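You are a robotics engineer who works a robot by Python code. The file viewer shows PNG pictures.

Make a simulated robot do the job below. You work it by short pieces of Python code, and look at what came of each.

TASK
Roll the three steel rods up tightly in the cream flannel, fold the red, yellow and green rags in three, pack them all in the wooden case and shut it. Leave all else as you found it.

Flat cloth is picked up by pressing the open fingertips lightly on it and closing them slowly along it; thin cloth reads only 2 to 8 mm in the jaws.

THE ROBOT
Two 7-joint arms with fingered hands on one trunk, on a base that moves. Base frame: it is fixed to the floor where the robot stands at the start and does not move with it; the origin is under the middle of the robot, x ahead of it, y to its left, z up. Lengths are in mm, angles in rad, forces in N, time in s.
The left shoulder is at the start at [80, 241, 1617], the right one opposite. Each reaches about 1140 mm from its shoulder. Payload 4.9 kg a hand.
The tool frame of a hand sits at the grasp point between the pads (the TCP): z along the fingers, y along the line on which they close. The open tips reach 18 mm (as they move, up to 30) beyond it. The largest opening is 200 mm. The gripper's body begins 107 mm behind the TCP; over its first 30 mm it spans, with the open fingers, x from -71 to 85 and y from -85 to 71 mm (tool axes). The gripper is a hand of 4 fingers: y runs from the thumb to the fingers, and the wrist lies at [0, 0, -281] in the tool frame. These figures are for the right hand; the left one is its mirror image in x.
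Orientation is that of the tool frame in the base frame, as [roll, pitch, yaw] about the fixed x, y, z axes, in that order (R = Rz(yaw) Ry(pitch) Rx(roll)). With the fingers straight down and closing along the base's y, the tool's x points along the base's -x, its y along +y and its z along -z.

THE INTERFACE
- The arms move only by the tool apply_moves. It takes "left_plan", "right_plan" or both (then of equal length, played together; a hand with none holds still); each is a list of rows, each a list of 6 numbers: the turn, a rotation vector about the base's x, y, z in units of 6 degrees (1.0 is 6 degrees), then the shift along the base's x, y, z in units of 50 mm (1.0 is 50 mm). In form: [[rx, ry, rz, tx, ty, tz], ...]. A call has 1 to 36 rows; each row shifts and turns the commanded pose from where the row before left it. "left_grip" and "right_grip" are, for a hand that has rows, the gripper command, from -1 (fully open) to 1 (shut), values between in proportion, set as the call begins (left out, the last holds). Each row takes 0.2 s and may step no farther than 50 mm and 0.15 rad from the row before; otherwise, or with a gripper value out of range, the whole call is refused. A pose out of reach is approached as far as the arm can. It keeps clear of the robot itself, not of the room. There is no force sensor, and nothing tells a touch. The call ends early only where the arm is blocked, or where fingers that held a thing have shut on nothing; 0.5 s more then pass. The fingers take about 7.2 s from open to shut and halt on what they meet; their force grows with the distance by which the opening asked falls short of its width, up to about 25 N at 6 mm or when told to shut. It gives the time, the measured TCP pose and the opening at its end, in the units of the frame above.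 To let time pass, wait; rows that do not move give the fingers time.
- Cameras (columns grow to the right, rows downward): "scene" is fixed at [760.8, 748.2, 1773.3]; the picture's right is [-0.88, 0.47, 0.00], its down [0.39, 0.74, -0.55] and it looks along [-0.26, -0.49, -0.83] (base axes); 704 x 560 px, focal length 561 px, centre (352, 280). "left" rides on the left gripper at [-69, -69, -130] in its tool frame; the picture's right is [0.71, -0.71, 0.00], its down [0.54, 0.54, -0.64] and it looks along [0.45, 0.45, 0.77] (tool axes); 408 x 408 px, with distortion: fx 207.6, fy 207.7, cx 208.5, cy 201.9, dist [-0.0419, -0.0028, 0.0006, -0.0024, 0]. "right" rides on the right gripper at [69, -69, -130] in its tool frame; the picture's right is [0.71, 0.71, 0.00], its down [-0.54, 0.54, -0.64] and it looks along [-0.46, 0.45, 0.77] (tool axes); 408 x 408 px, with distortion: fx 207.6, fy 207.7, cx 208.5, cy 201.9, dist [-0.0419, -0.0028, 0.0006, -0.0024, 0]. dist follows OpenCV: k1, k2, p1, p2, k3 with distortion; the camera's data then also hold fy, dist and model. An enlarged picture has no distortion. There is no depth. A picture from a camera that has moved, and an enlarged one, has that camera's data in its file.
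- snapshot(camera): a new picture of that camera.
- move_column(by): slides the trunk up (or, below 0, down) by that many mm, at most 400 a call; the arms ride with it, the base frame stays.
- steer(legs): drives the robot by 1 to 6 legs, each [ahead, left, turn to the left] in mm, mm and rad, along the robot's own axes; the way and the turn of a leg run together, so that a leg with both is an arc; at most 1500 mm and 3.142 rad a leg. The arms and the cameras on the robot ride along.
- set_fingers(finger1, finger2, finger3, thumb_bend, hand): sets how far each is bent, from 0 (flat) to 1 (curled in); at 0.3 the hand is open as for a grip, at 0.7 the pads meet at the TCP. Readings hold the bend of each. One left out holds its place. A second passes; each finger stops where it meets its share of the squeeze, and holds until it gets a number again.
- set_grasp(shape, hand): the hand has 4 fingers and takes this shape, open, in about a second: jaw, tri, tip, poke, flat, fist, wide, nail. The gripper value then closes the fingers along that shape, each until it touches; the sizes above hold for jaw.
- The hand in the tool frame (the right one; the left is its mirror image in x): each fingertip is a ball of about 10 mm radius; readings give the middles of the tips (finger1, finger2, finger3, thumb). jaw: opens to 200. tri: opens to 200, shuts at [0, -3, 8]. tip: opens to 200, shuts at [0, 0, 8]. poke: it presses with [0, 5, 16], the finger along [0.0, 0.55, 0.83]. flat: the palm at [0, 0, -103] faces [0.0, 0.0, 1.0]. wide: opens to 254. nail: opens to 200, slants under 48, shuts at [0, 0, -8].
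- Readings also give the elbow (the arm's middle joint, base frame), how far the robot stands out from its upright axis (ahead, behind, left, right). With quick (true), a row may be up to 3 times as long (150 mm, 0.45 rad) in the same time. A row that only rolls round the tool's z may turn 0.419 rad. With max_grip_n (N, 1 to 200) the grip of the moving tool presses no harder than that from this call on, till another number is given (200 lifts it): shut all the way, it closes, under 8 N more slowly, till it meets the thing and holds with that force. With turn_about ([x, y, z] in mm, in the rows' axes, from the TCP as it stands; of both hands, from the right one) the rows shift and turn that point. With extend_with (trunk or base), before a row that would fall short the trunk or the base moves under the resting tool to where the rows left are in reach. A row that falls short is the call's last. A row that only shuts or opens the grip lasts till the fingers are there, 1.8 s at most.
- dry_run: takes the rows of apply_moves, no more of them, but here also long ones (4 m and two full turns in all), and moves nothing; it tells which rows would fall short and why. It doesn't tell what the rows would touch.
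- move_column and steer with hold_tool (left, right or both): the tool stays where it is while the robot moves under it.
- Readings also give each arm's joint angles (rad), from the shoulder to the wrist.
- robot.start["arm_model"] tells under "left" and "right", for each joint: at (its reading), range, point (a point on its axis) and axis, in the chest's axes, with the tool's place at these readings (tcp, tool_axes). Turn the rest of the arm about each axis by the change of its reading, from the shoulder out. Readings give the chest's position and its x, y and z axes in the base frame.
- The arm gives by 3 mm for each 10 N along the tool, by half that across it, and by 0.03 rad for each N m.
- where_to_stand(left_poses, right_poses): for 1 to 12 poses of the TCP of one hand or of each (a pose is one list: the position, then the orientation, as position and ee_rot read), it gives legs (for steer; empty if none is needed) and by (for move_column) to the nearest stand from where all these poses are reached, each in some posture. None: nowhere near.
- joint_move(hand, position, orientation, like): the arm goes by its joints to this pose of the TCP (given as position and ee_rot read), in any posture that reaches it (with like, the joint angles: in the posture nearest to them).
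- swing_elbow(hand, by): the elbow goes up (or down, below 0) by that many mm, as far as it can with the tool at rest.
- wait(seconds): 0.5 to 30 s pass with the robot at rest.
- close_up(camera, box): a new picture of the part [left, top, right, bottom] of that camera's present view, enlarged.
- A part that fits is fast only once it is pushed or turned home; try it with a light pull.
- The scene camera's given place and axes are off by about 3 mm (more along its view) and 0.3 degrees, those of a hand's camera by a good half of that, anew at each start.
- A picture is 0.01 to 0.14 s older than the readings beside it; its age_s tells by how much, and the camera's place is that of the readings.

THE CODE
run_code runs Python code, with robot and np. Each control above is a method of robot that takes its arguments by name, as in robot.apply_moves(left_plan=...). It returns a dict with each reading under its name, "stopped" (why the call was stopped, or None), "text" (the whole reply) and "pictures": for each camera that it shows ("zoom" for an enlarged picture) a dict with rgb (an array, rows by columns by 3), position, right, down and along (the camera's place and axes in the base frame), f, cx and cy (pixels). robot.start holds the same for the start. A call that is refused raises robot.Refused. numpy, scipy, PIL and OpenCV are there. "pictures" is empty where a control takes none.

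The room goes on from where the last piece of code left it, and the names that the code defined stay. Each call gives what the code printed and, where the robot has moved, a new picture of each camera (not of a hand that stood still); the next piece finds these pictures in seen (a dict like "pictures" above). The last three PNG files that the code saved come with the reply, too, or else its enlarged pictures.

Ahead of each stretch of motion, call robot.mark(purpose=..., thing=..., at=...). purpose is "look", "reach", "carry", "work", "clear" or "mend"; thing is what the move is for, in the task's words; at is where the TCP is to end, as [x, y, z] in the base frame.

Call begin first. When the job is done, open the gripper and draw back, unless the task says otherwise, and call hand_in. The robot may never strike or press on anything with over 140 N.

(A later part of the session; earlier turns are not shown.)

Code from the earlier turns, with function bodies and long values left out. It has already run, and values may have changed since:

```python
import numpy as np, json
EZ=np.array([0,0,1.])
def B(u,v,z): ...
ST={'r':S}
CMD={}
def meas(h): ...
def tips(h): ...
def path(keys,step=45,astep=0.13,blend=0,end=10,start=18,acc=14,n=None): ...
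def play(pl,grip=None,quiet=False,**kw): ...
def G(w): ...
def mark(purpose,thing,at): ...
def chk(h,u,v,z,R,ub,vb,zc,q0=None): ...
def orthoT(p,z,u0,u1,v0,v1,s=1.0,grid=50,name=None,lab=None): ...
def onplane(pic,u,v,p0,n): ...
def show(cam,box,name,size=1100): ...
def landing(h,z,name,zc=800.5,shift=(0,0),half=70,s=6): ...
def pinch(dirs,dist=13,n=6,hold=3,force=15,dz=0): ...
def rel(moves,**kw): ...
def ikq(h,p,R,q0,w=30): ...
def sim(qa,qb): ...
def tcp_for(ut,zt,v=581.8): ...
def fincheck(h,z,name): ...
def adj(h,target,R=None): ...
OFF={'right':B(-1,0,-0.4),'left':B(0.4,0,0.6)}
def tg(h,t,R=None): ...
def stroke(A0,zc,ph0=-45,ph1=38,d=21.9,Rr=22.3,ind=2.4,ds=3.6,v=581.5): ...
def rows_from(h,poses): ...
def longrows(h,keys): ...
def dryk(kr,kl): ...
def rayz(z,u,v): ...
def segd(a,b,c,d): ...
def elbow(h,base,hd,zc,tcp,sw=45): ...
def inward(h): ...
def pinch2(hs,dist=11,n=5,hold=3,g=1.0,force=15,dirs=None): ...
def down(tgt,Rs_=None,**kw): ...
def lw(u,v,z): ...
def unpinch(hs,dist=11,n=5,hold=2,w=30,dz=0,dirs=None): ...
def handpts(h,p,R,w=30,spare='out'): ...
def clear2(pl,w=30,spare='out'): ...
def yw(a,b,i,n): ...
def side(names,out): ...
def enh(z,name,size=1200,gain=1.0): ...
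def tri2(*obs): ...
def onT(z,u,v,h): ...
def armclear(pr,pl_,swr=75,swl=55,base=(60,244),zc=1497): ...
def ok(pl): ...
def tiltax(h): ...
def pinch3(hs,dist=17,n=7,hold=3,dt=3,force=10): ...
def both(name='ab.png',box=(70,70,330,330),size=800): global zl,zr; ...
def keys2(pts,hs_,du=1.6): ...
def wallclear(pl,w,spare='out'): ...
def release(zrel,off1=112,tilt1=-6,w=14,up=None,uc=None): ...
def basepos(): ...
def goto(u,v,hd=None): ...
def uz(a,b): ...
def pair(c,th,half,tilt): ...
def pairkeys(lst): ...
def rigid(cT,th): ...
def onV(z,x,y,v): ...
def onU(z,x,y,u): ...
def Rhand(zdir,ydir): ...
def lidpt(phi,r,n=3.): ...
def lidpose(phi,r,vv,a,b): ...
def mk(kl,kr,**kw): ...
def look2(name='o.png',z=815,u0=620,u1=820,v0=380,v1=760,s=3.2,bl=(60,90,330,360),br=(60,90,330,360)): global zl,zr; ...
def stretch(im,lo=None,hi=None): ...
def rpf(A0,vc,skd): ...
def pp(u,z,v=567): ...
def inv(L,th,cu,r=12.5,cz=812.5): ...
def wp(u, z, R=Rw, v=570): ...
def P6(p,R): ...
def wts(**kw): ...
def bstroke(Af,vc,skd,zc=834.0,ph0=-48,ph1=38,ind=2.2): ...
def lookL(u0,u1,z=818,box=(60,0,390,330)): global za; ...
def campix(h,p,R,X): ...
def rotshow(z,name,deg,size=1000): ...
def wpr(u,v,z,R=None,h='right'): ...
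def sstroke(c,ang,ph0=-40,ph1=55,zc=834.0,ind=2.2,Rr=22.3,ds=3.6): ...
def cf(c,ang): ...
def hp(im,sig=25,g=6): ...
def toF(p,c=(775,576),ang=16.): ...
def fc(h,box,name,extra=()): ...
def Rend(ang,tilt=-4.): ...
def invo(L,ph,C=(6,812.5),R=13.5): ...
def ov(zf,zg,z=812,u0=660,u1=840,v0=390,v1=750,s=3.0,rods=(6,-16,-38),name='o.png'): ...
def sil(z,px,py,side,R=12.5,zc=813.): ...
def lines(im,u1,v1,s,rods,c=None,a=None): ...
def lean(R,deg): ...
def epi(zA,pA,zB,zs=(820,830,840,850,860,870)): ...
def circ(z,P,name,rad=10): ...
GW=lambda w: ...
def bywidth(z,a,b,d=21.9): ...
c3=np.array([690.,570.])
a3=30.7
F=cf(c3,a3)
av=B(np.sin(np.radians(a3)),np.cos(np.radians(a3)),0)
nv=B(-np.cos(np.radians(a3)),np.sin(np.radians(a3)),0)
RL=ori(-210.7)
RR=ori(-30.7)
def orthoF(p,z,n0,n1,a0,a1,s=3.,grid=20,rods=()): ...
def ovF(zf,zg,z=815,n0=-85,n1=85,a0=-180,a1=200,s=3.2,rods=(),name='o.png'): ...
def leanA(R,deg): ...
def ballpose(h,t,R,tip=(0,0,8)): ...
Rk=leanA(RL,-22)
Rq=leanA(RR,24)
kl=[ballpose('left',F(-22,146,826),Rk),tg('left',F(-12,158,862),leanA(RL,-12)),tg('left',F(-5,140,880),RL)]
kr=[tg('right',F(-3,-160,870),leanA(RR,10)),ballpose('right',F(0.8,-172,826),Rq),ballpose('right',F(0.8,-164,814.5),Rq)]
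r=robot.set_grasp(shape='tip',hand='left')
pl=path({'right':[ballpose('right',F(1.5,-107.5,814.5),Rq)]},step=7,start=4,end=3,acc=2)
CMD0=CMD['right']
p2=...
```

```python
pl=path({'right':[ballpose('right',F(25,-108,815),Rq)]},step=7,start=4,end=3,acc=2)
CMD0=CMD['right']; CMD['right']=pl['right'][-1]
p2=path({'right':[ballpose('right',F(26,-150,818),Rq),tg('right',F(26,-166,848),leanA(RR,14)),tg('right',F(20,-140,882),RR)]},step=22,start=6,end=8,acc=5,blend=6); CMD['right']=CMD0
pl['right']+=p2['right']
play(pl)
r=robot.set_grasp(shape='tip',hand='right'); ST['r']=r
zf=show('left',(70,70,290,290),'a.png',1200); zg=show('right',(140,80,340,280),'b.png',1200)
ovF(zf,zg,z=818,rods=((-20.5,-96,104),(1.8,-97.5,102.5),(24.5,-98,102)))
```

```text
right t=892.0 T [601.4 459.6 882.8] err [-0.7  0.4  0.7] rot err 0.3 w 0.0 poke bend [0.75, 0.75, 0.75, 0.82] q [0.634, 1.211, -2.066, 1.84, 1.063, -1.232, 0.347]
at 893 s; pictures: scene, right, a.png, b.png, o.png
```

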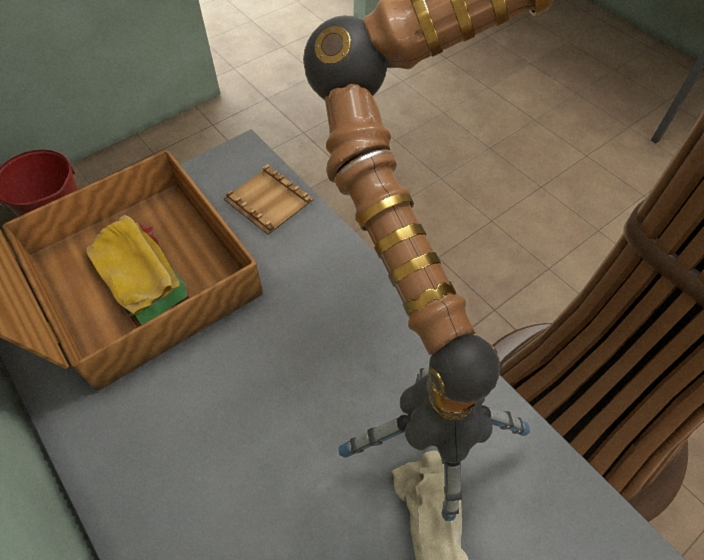

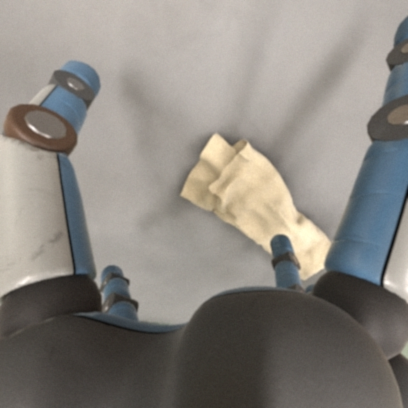

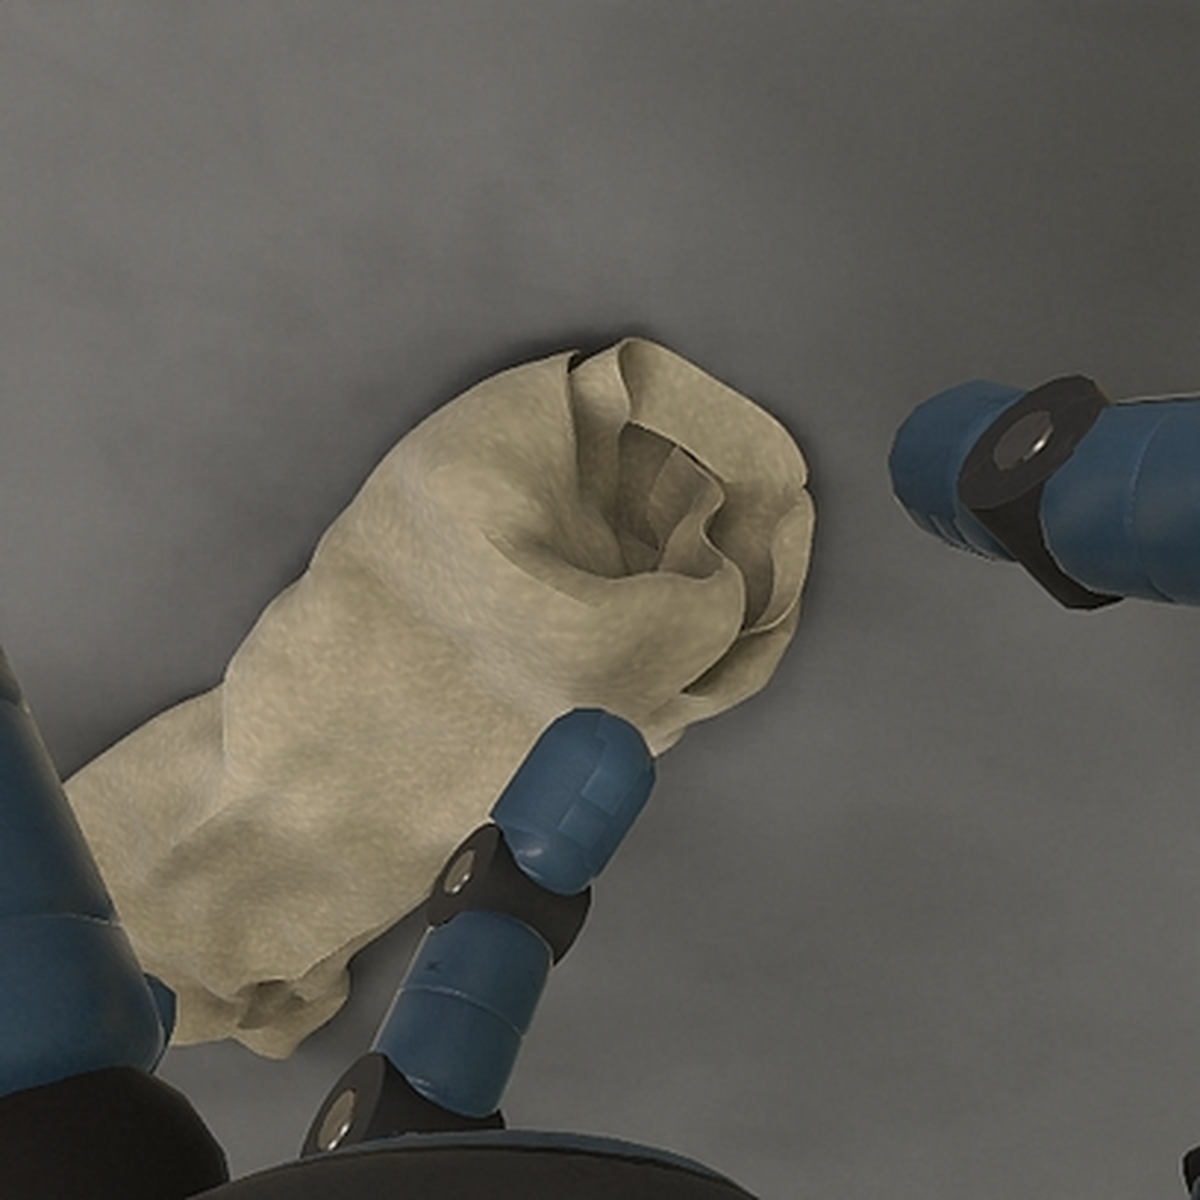

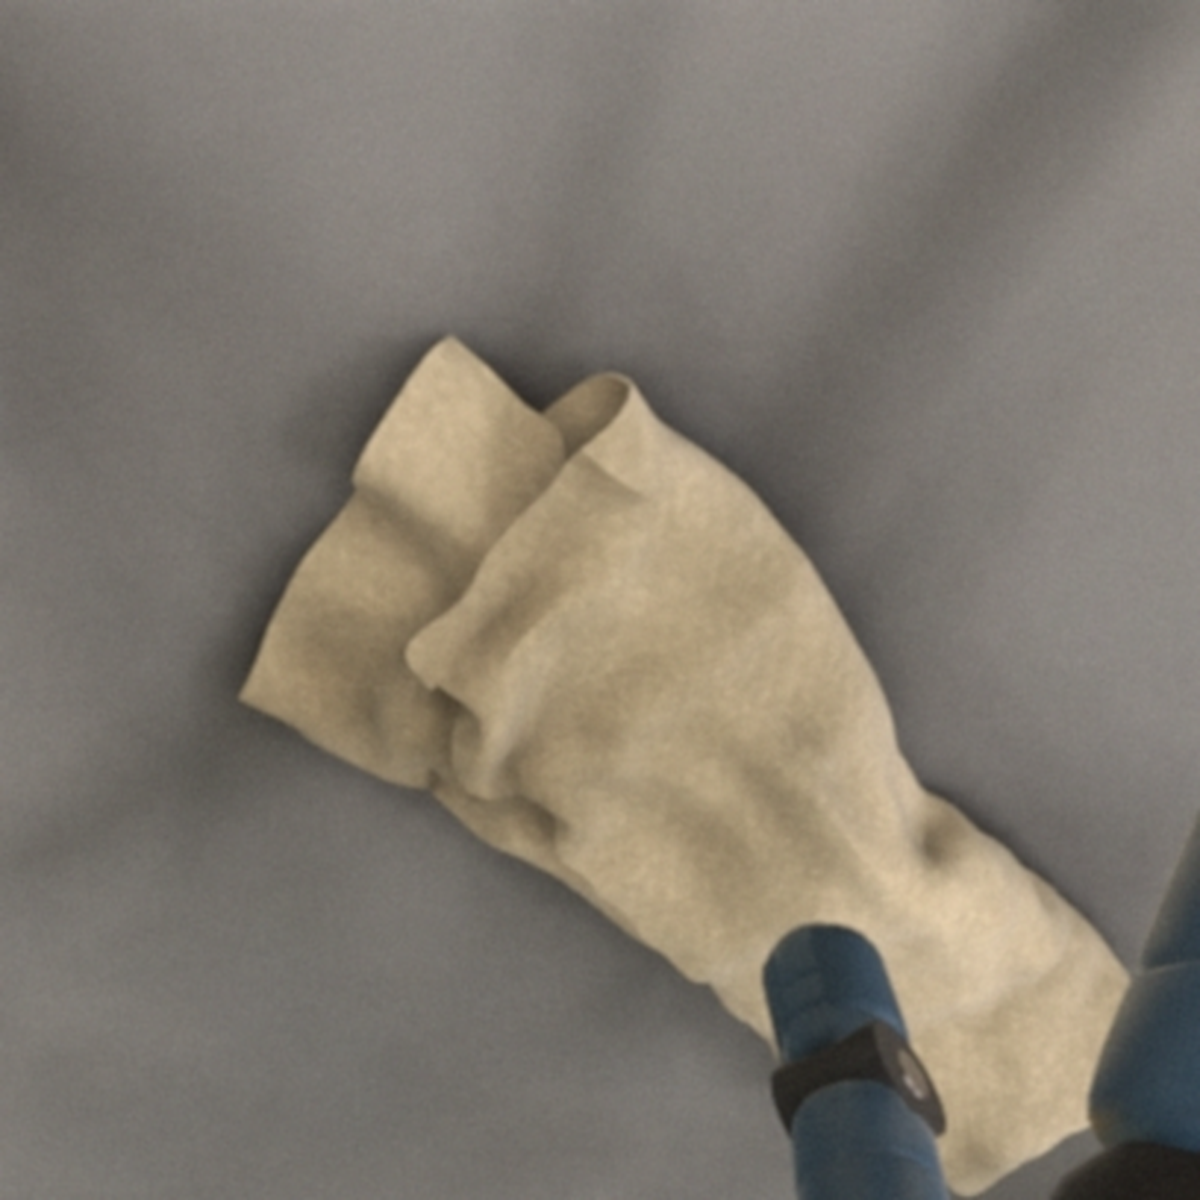

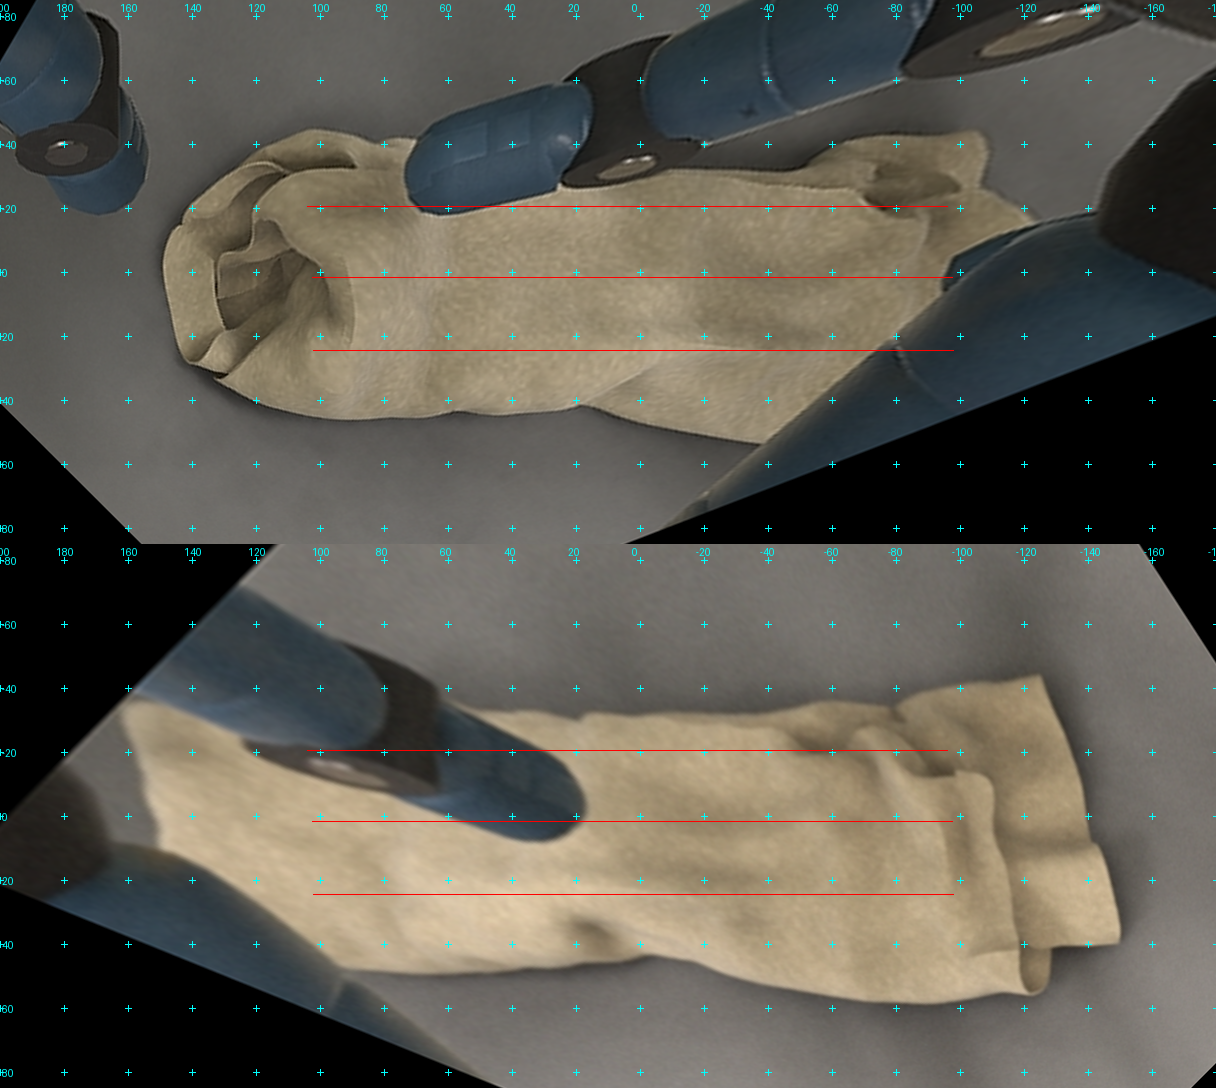

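```python
print('far R',[sil(zg,*p,-1,R=11.7) for p in ((470,828),(560,873),(620,915),(690,978),(750,1025))])
print('near R',[sil(zg,*p,1) for p in ((750,490),(820,580),(885,700),(925,790),(1020,860),(1100,945))])
print('near L',[sil(zf,*p,1) for p in ((400,440),(320,540),(270,605),(225,680),(140,728))])
zs=show('scene',(380,440,500,560),'c.png',1100)
orthoF(zs,822,-70,70,-170,60,s=5,rods=((-20,-96,104),(2,-97.5,102.5),(24.5,-98,102))).save('o.png')
```

```text
far R [(-24.7, -60.5), (-19.8, -34.3), (-18.9, -12.3), (-21.2, 19.8), (-21.5, 47.5)]
near R [(45.1, -87.7), (43.4, -61.7), (36.8, -26.2), (29.5, 3.0), (34.0, 39.1), (33.8, 82.2)]
near L [(33.1, 93.0), (32.3, 62.3), (31.5, 40.3), (28.3, 14.4), (35.7, -13.3)]
at 893 s; pictures: c.png, o.png
```

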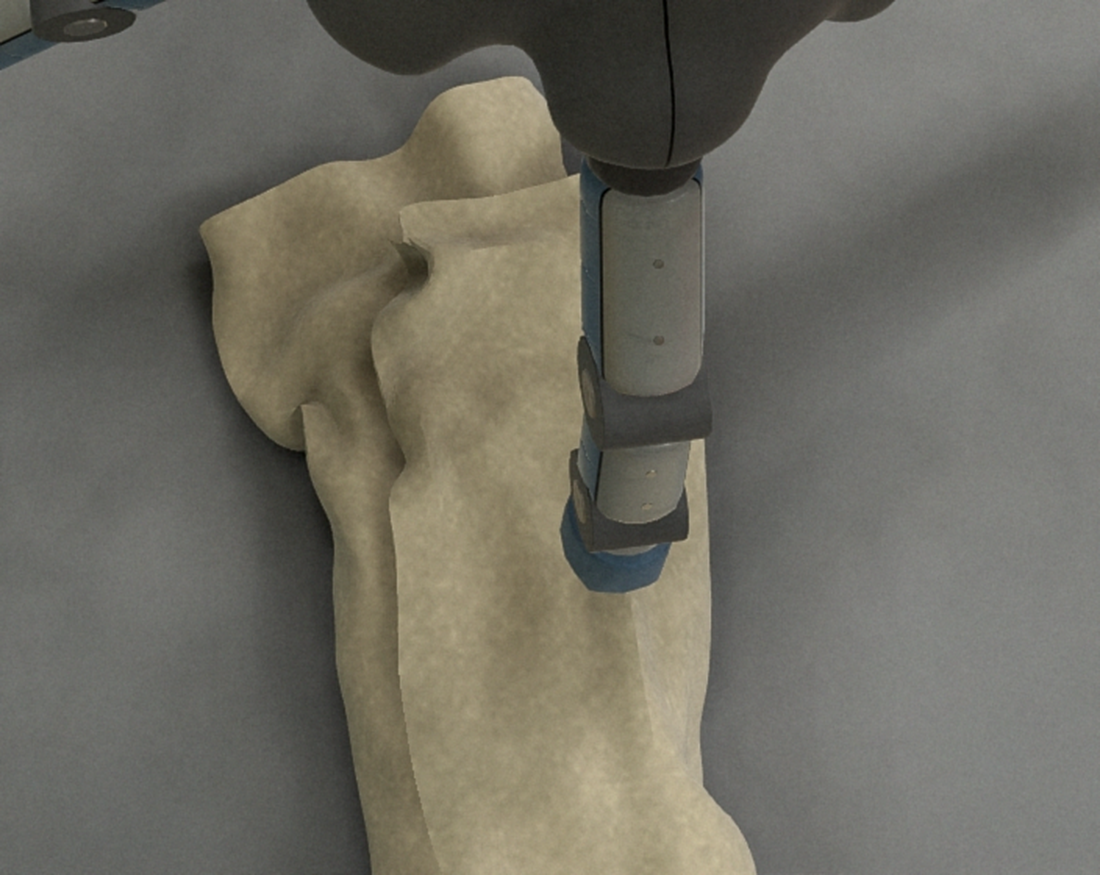

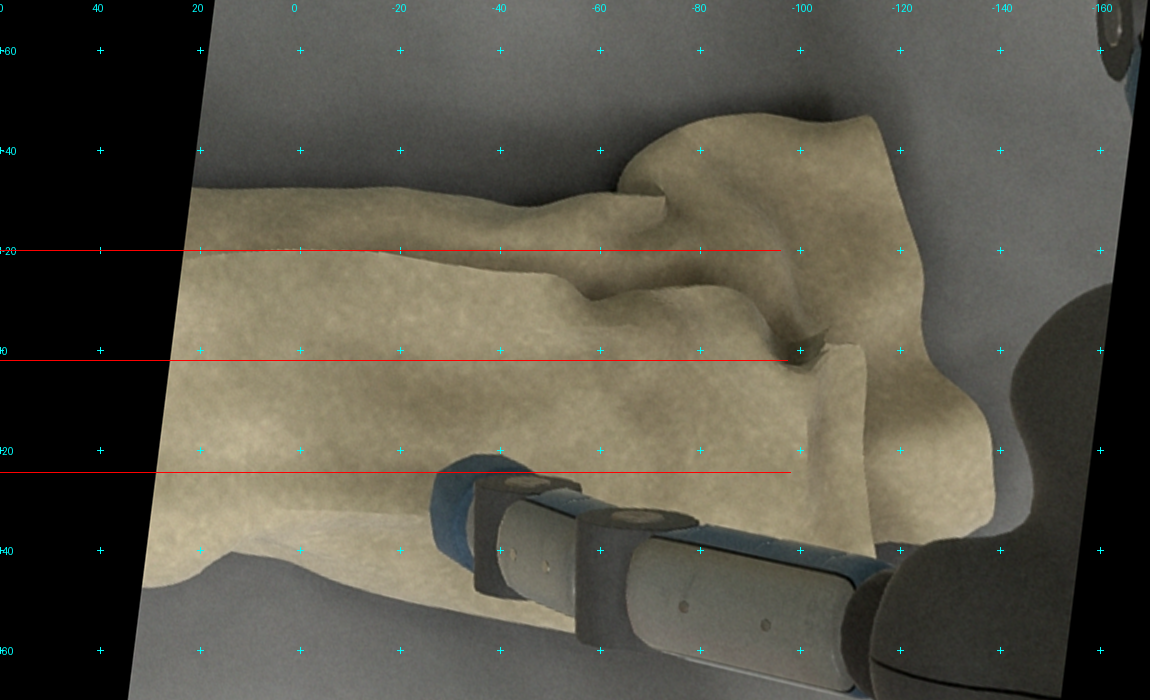

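```python
for h in ('left','right'): OFF[h]=meas(h)[0]-CMD[h][0]
pl=path({'right':[tg('right',F(10,-95,876),RR),tg('right',F(2.5,-62,862),RR)]},step=6,start=2,end=3,acc=0.3,blend=6,n=22)
ws=np.maximum(44,200-28*0.2*np.arange(1,23))
print([clear2({'right':[q]},w)[0] for q,w in zip(pl['right'],ws)])
mark('mend','cream flannel: draw its outer flap tight again',B(*F(2.5,-62,841)))
play(pl,grip={'right':G(44)},max_grip_n=14)
print([np.r_[toF(t,c3,a3),t[2]].round(1) for t in tips('right')])
zg=show('right',(130,90,300,260),'b.png',1100)
```

```text
[43, 46, 49, 52, 54, 56, 55, 53, 51, 49, 47, 44, 41, 39, 37, 35, 34, 33, 32, 31, 31, 31]
right t=897.7 T [655.7 518.6 861.8] err [-0.9  1.6 -0.2] rot err 0.3 w 43.4 tip bend [0.0, 0.61, 0.0, 0.61] q [0.457, 1.166, -1.977, 1.602, 1.121, -1.215, 0.272]
[array([148.4, -61.7, 875.1]), array([  3.9, -30.7, 854.1]), array([-142. ,  -61.9,  875.1]), array([  3. , -94.1, 853.3])]
at 898 s; pictures: scene, right, b.png
```

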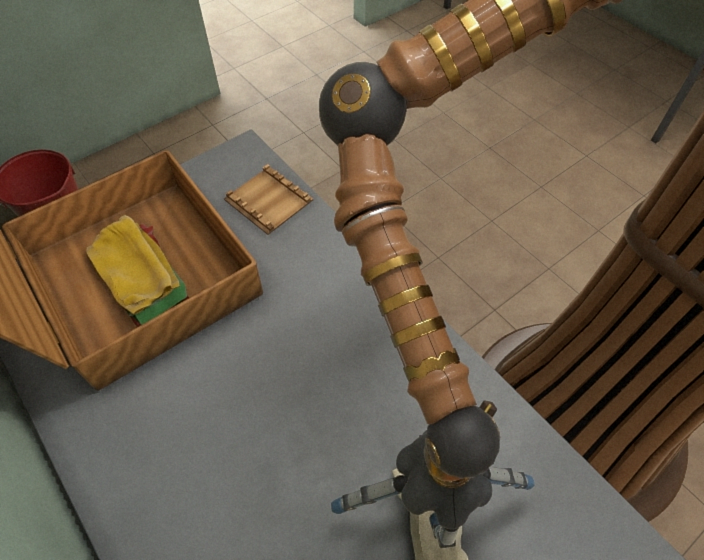

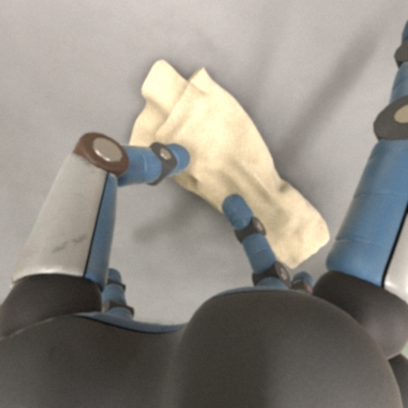

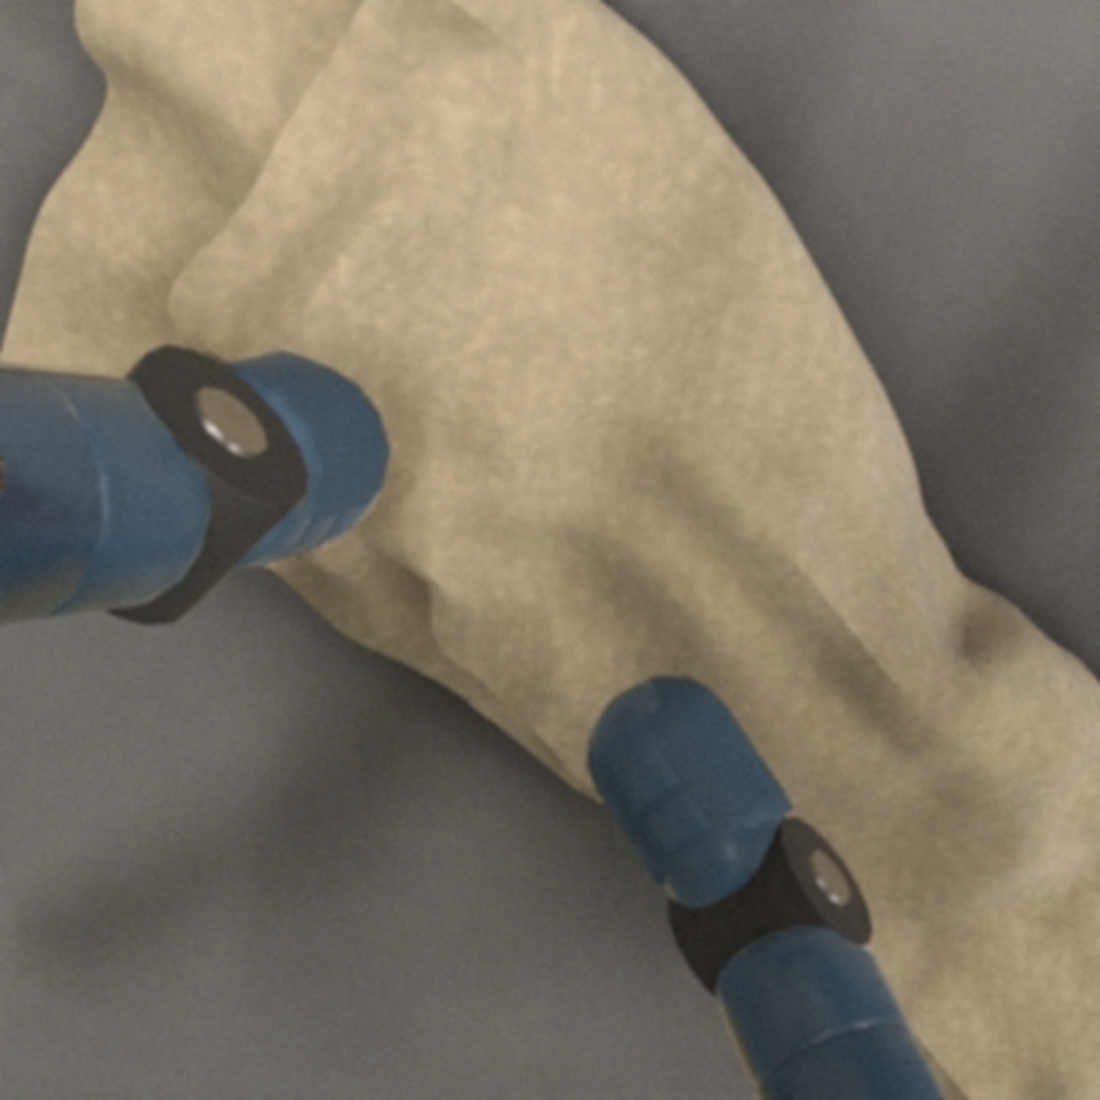

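```python
OFF['right']=meas('right')[0]-CMD['right'][0]
play(path({'right':[tg('right',F(2.5,-62,841.2),RR)]},step=10,start=8,end=3,acc=4))
print([np.r_[toF(t,c3,a3),t[2]].round(1) for t in tips('right')[[1,3]]])
pR,RRc=CMD['right']
rr=[(pR+av*5*min(1,(i+1)/8)+EZ*1.0*min(1,(i+1)/8),RRc) for i in range(10)]
for z,t in ((3,0),(7,3),(10,8),(12,13),(12,17)): rr.append((rr[9][0]+EZ*z-nv*z*0.3-av*t*0.4,leanA(RRc,t)))
play({'right':rr},grip={'right':1.0},max_grip_n=14)
print([np.r_[toF(t,c3,a3),t[2]].round(1) for t in tips('right')])
zg=show('right',(110,90,320,300),'b.png',1100); zs=show('scene',(380,440,500,560),'c.png',1000); zf=show('left',(70,130,210,270),'a.png',1000)
```

```text
right t=899.0 T [656.6 517.5 841.9] err [-0.5  1.1  0.5] rot err 0.2 w 43.6 tip bend [0.0, 0.62, 0.0, 0.61] q [0.452, 1.138, -1.988, 1.562, 1.103, -1.192, 0.255]
[array([  2.5, -31.1, 834.3]), array([  1.6, -94.5, 833.3])]
right t=904.2 T [658.  514.4 854.4] err [-1.3  1.4 -0. ] rot err 0.1 w 0.0 tip bend [0.26, 0.68, 0.26, 0.7] q [0.681, 1.105, -2.046, 1.74, 0.909, -0.948, 0.271]
[array([115.8, -62.3, 848.6]), array([ -1.6, -49.4, 847.4]), array([-115.7,  -62.6,  849.1]), array([ -1. , -67.1, 842. ])]
at 904 s; pictures: scene, right, b.png, c.png, a.png
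```

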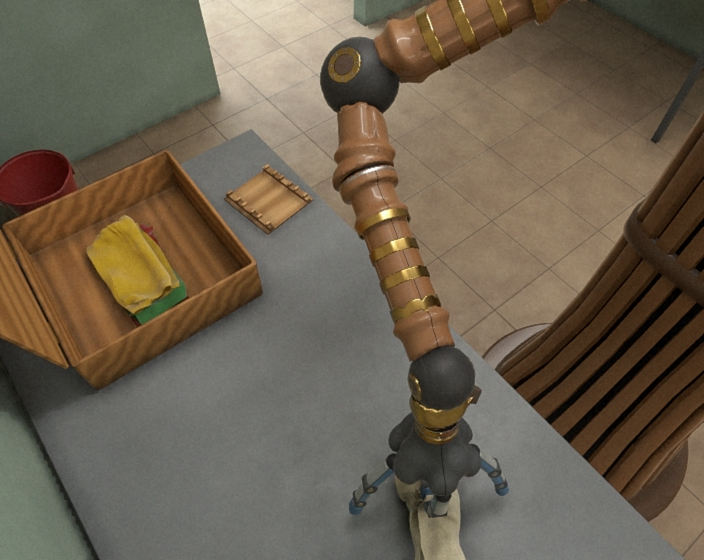

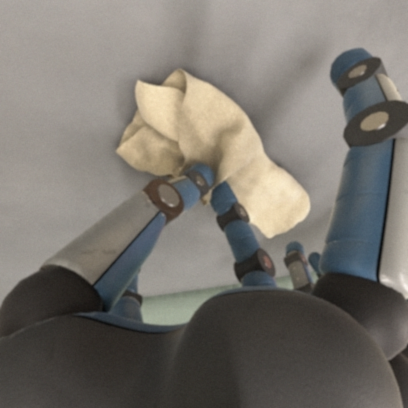

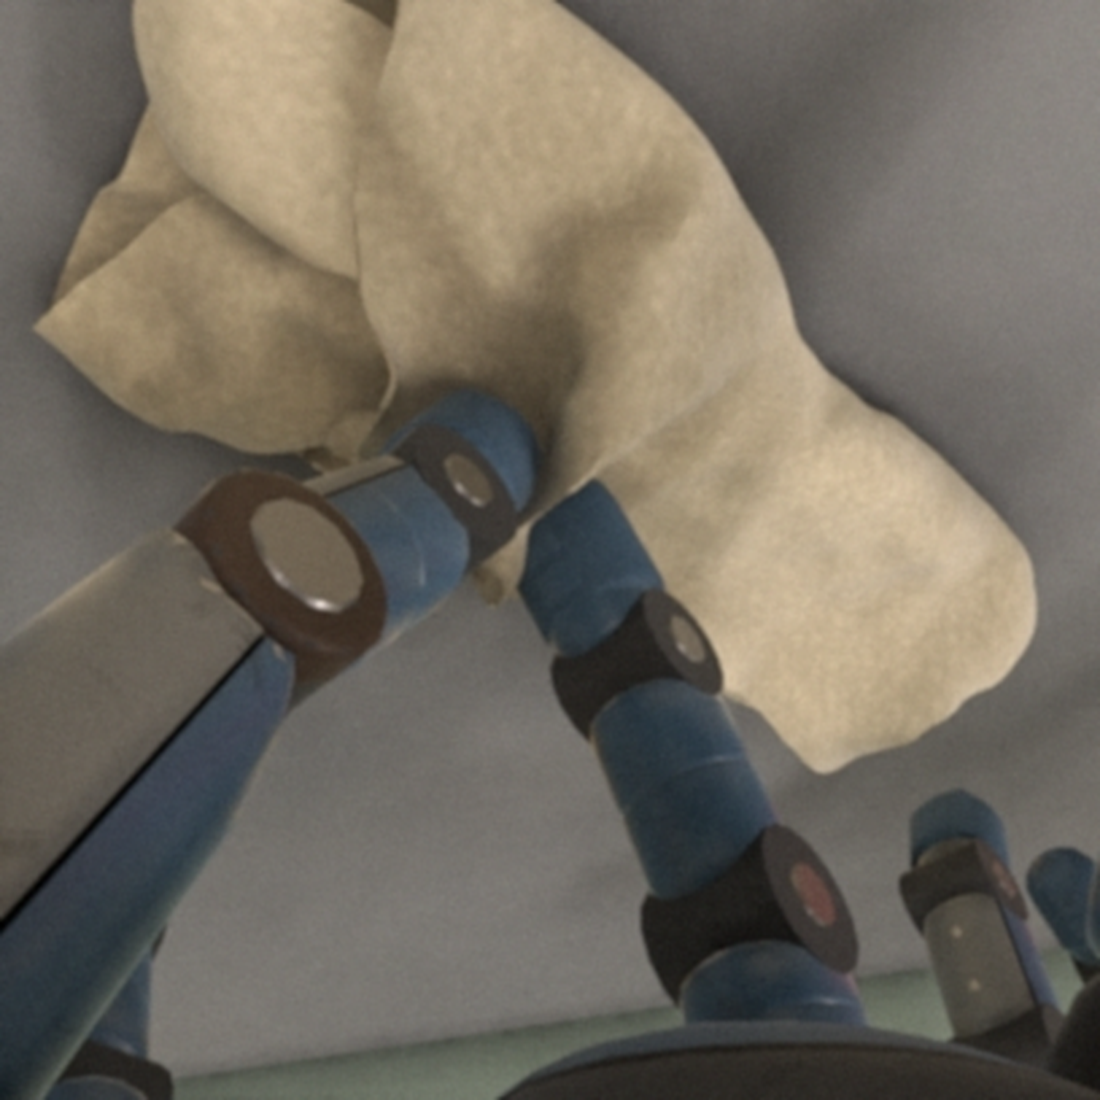

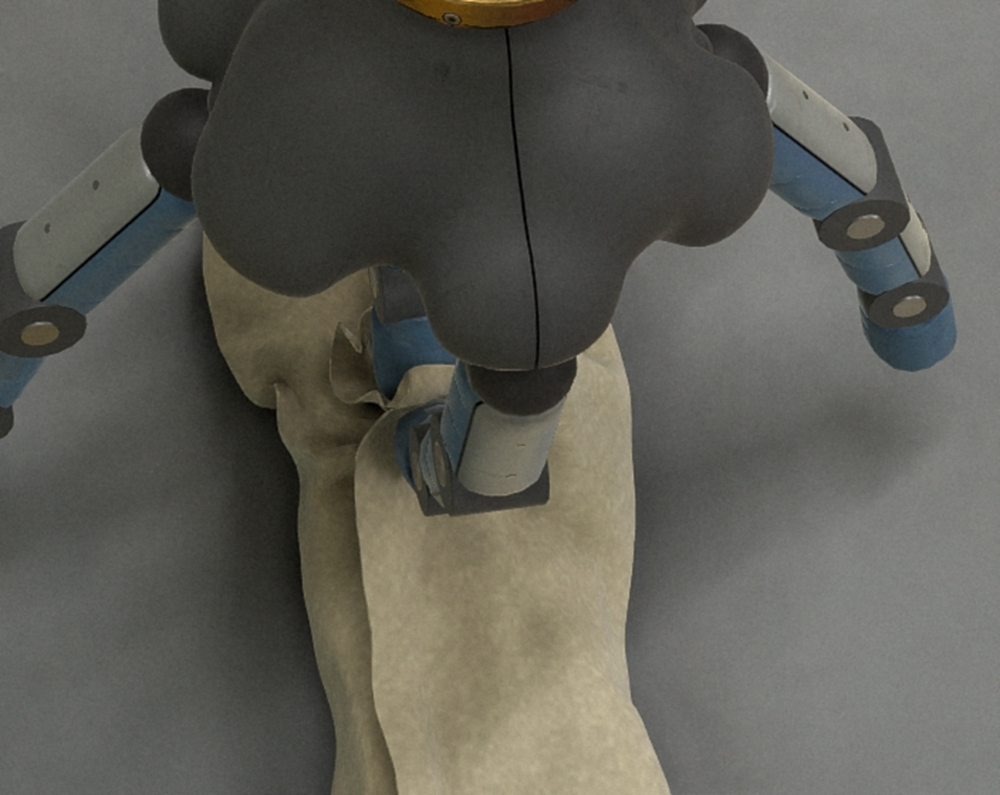

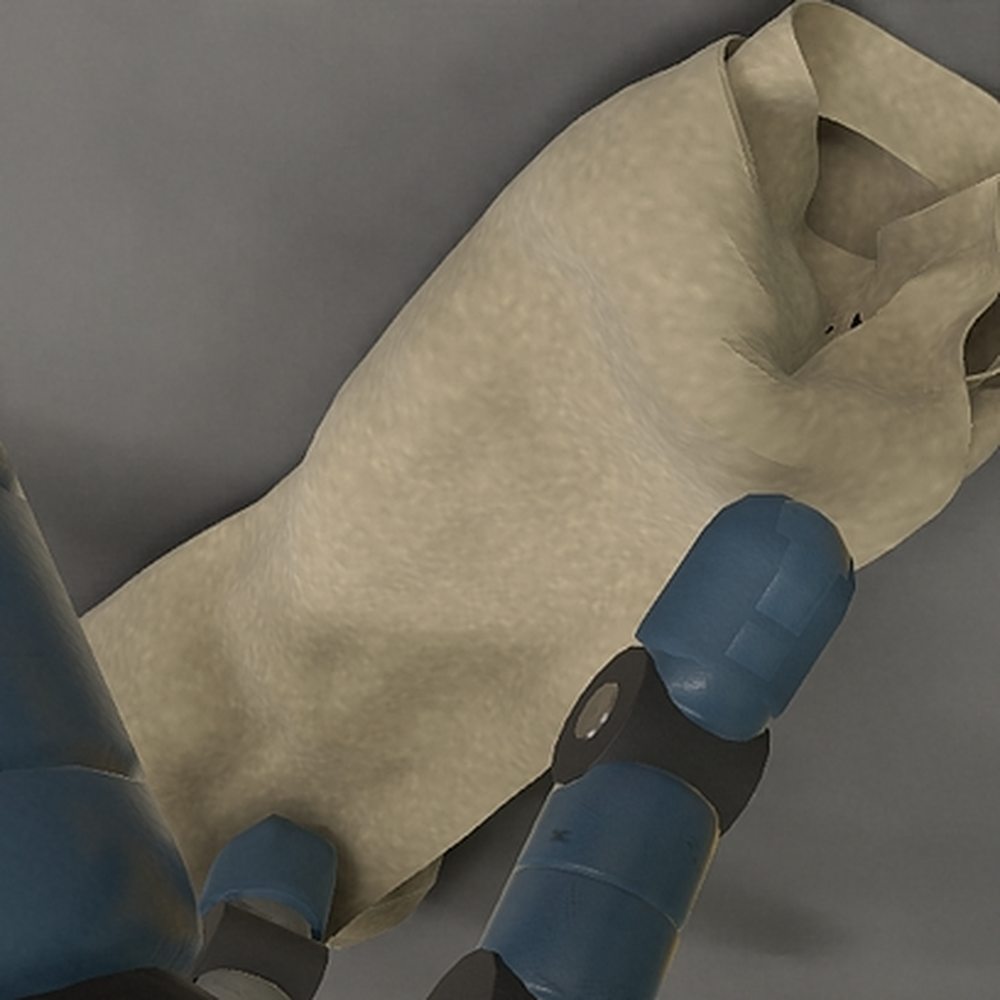

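```python
OFF['right']=meas('right')[0]-CMD['right'][0]
zf_prev=show('left',(70,70,290,290),'x.png',1200)
pl=path({'right':[tg('right',F(-20,-60,851))]},step=6,start=4,end=3,acc=2)
play(pl)
zg=show('right',(110,40,340,270),'b.png',1100); zf=show('left',(70,70,290,290),'a.png',1200)
ovF(zf,zg,z=812,rods=(-20,2,24.5))
```

```text
right t=905.7 T [677.2 508.3 851.3] err [-0.7  1.6  0.3] rot err 0.1 w 0.0 tip bend [0.26, 0.68, 0.26, 0.7] q [0.67, 1.11, -2.03, 1.688, 0.953, -0.93, 0.22]
at 906 s; pictures: scene, right, b.png, a.png, o.png
```

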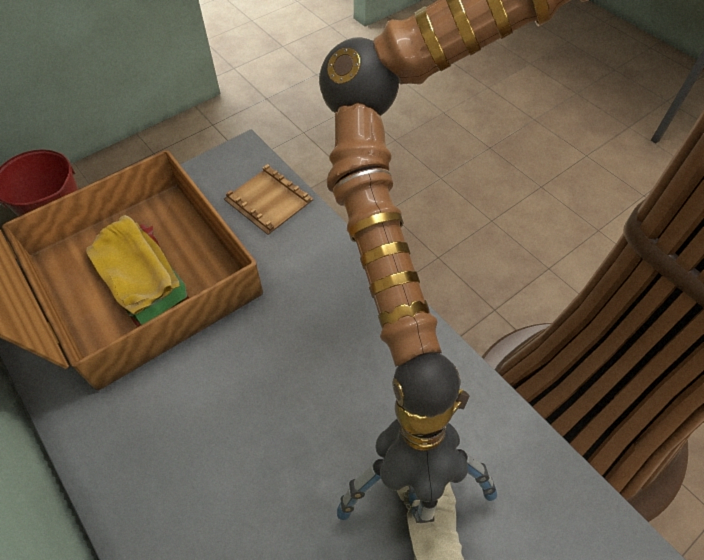

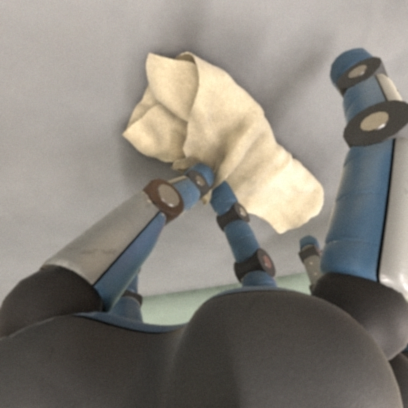

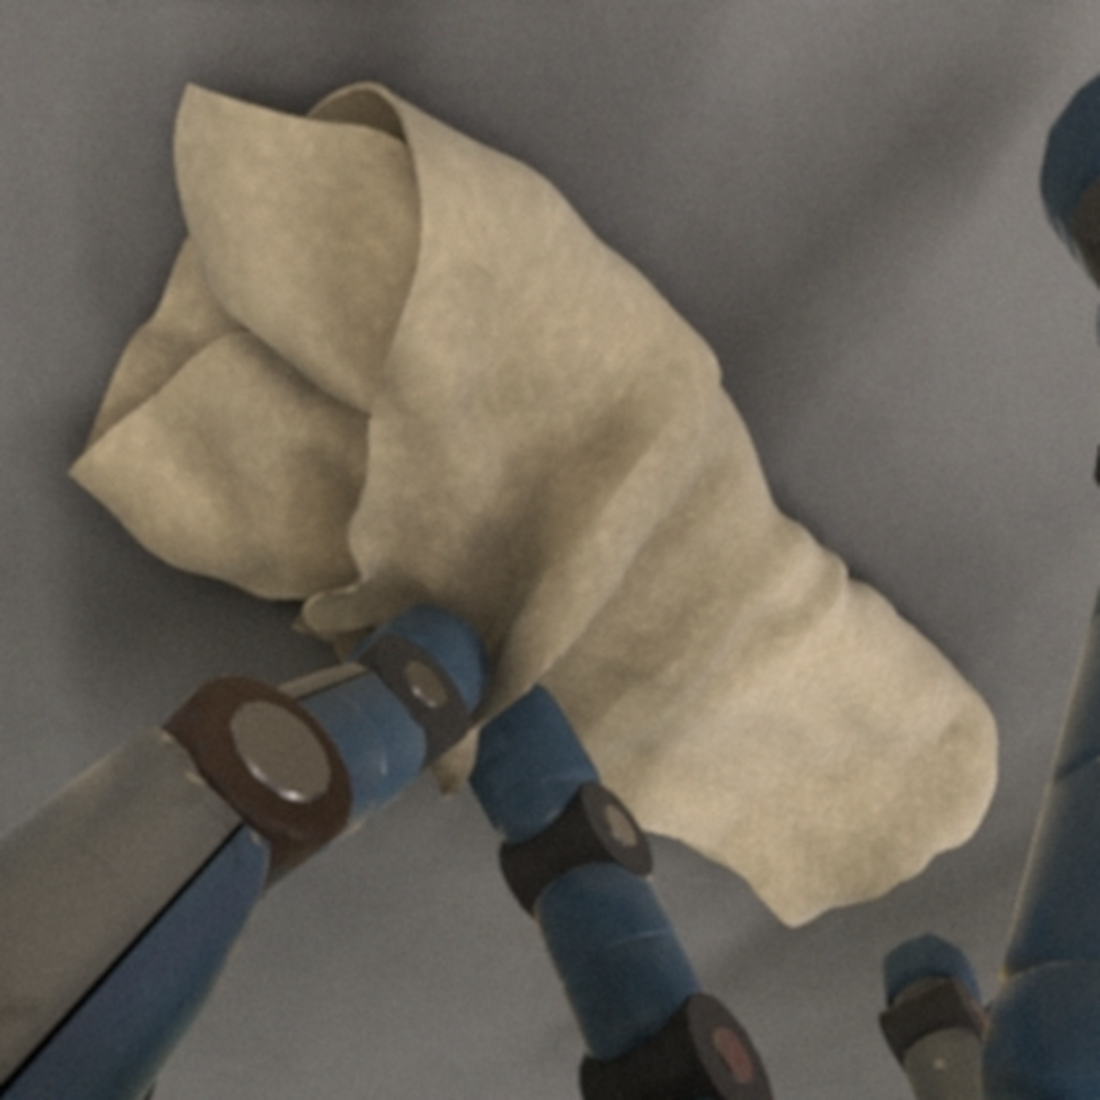

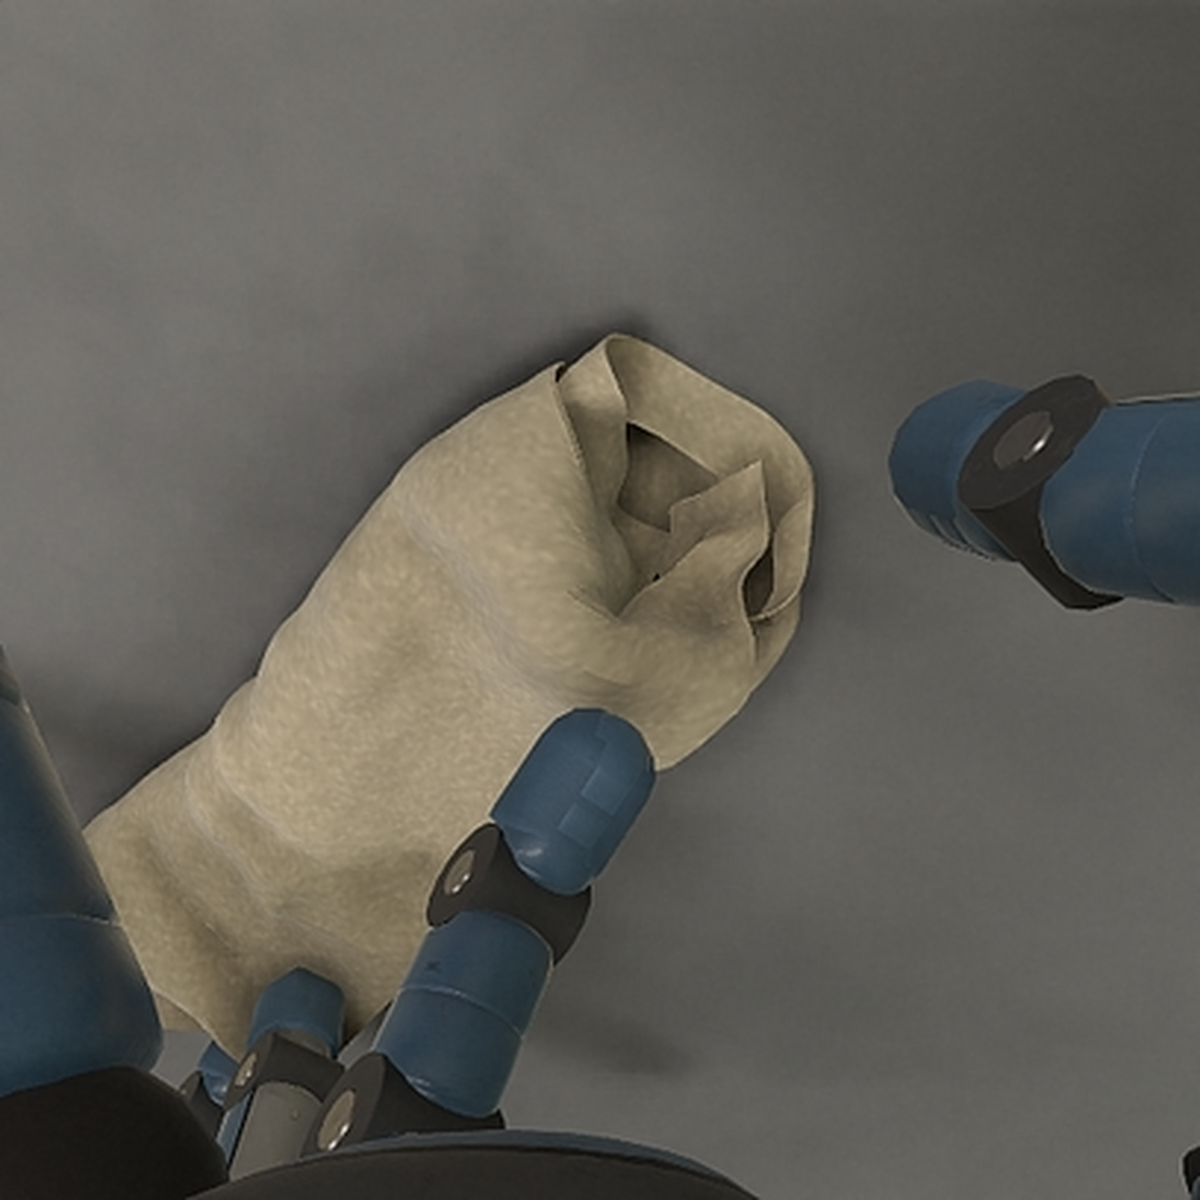

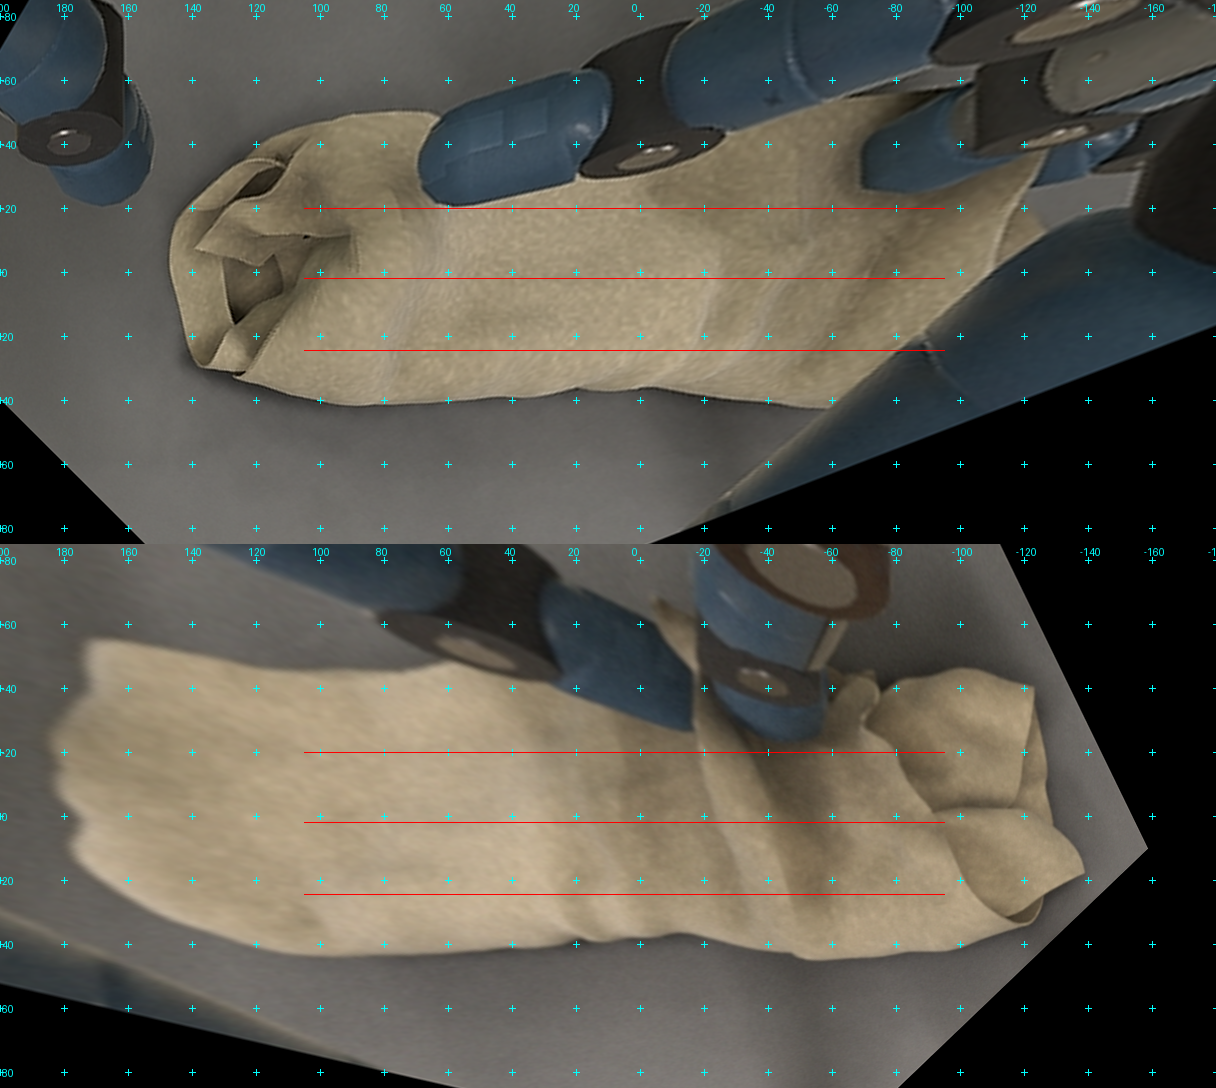

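```python
OFF['right']=meas('right')[0]-CMD['right'][0]
pl=path({'right':[tg('right',F(-26,-62,849),leanA(RR,8)),tg('right',F(-31,-64,845.5),RR)]},step=6,astep=0.06,start=4,end=3,acc=2)
play(pl)
print([np.r_[toF(t,c3,a3),t[2]].round(1) for t in tips('right')[[1,3]]])
zg=show('right',(110,20,350,260),'b.png',1100); zf=show('left',(70,70,290,290),'a.png',1200)
ovF(zf,zg,z=812,rods=(-20,2,24.5))
```

```text
right t=907.7 T [683.6 499.  844.9] err [-1.   1.4 -0.3] rot err 0.2 w 0.0 tip bend [0.26, 0.68, 0.26, 0.7] q [0.459, 1.169, -1.993, 1.517, 1.148, -1.157, 0.194]
[array([-31.6, -52.2, 833.9]), array([-30.9, -70.8, 833.9])]
at 908 s; pictures: scene, right, b.png, a.png, o.png
```

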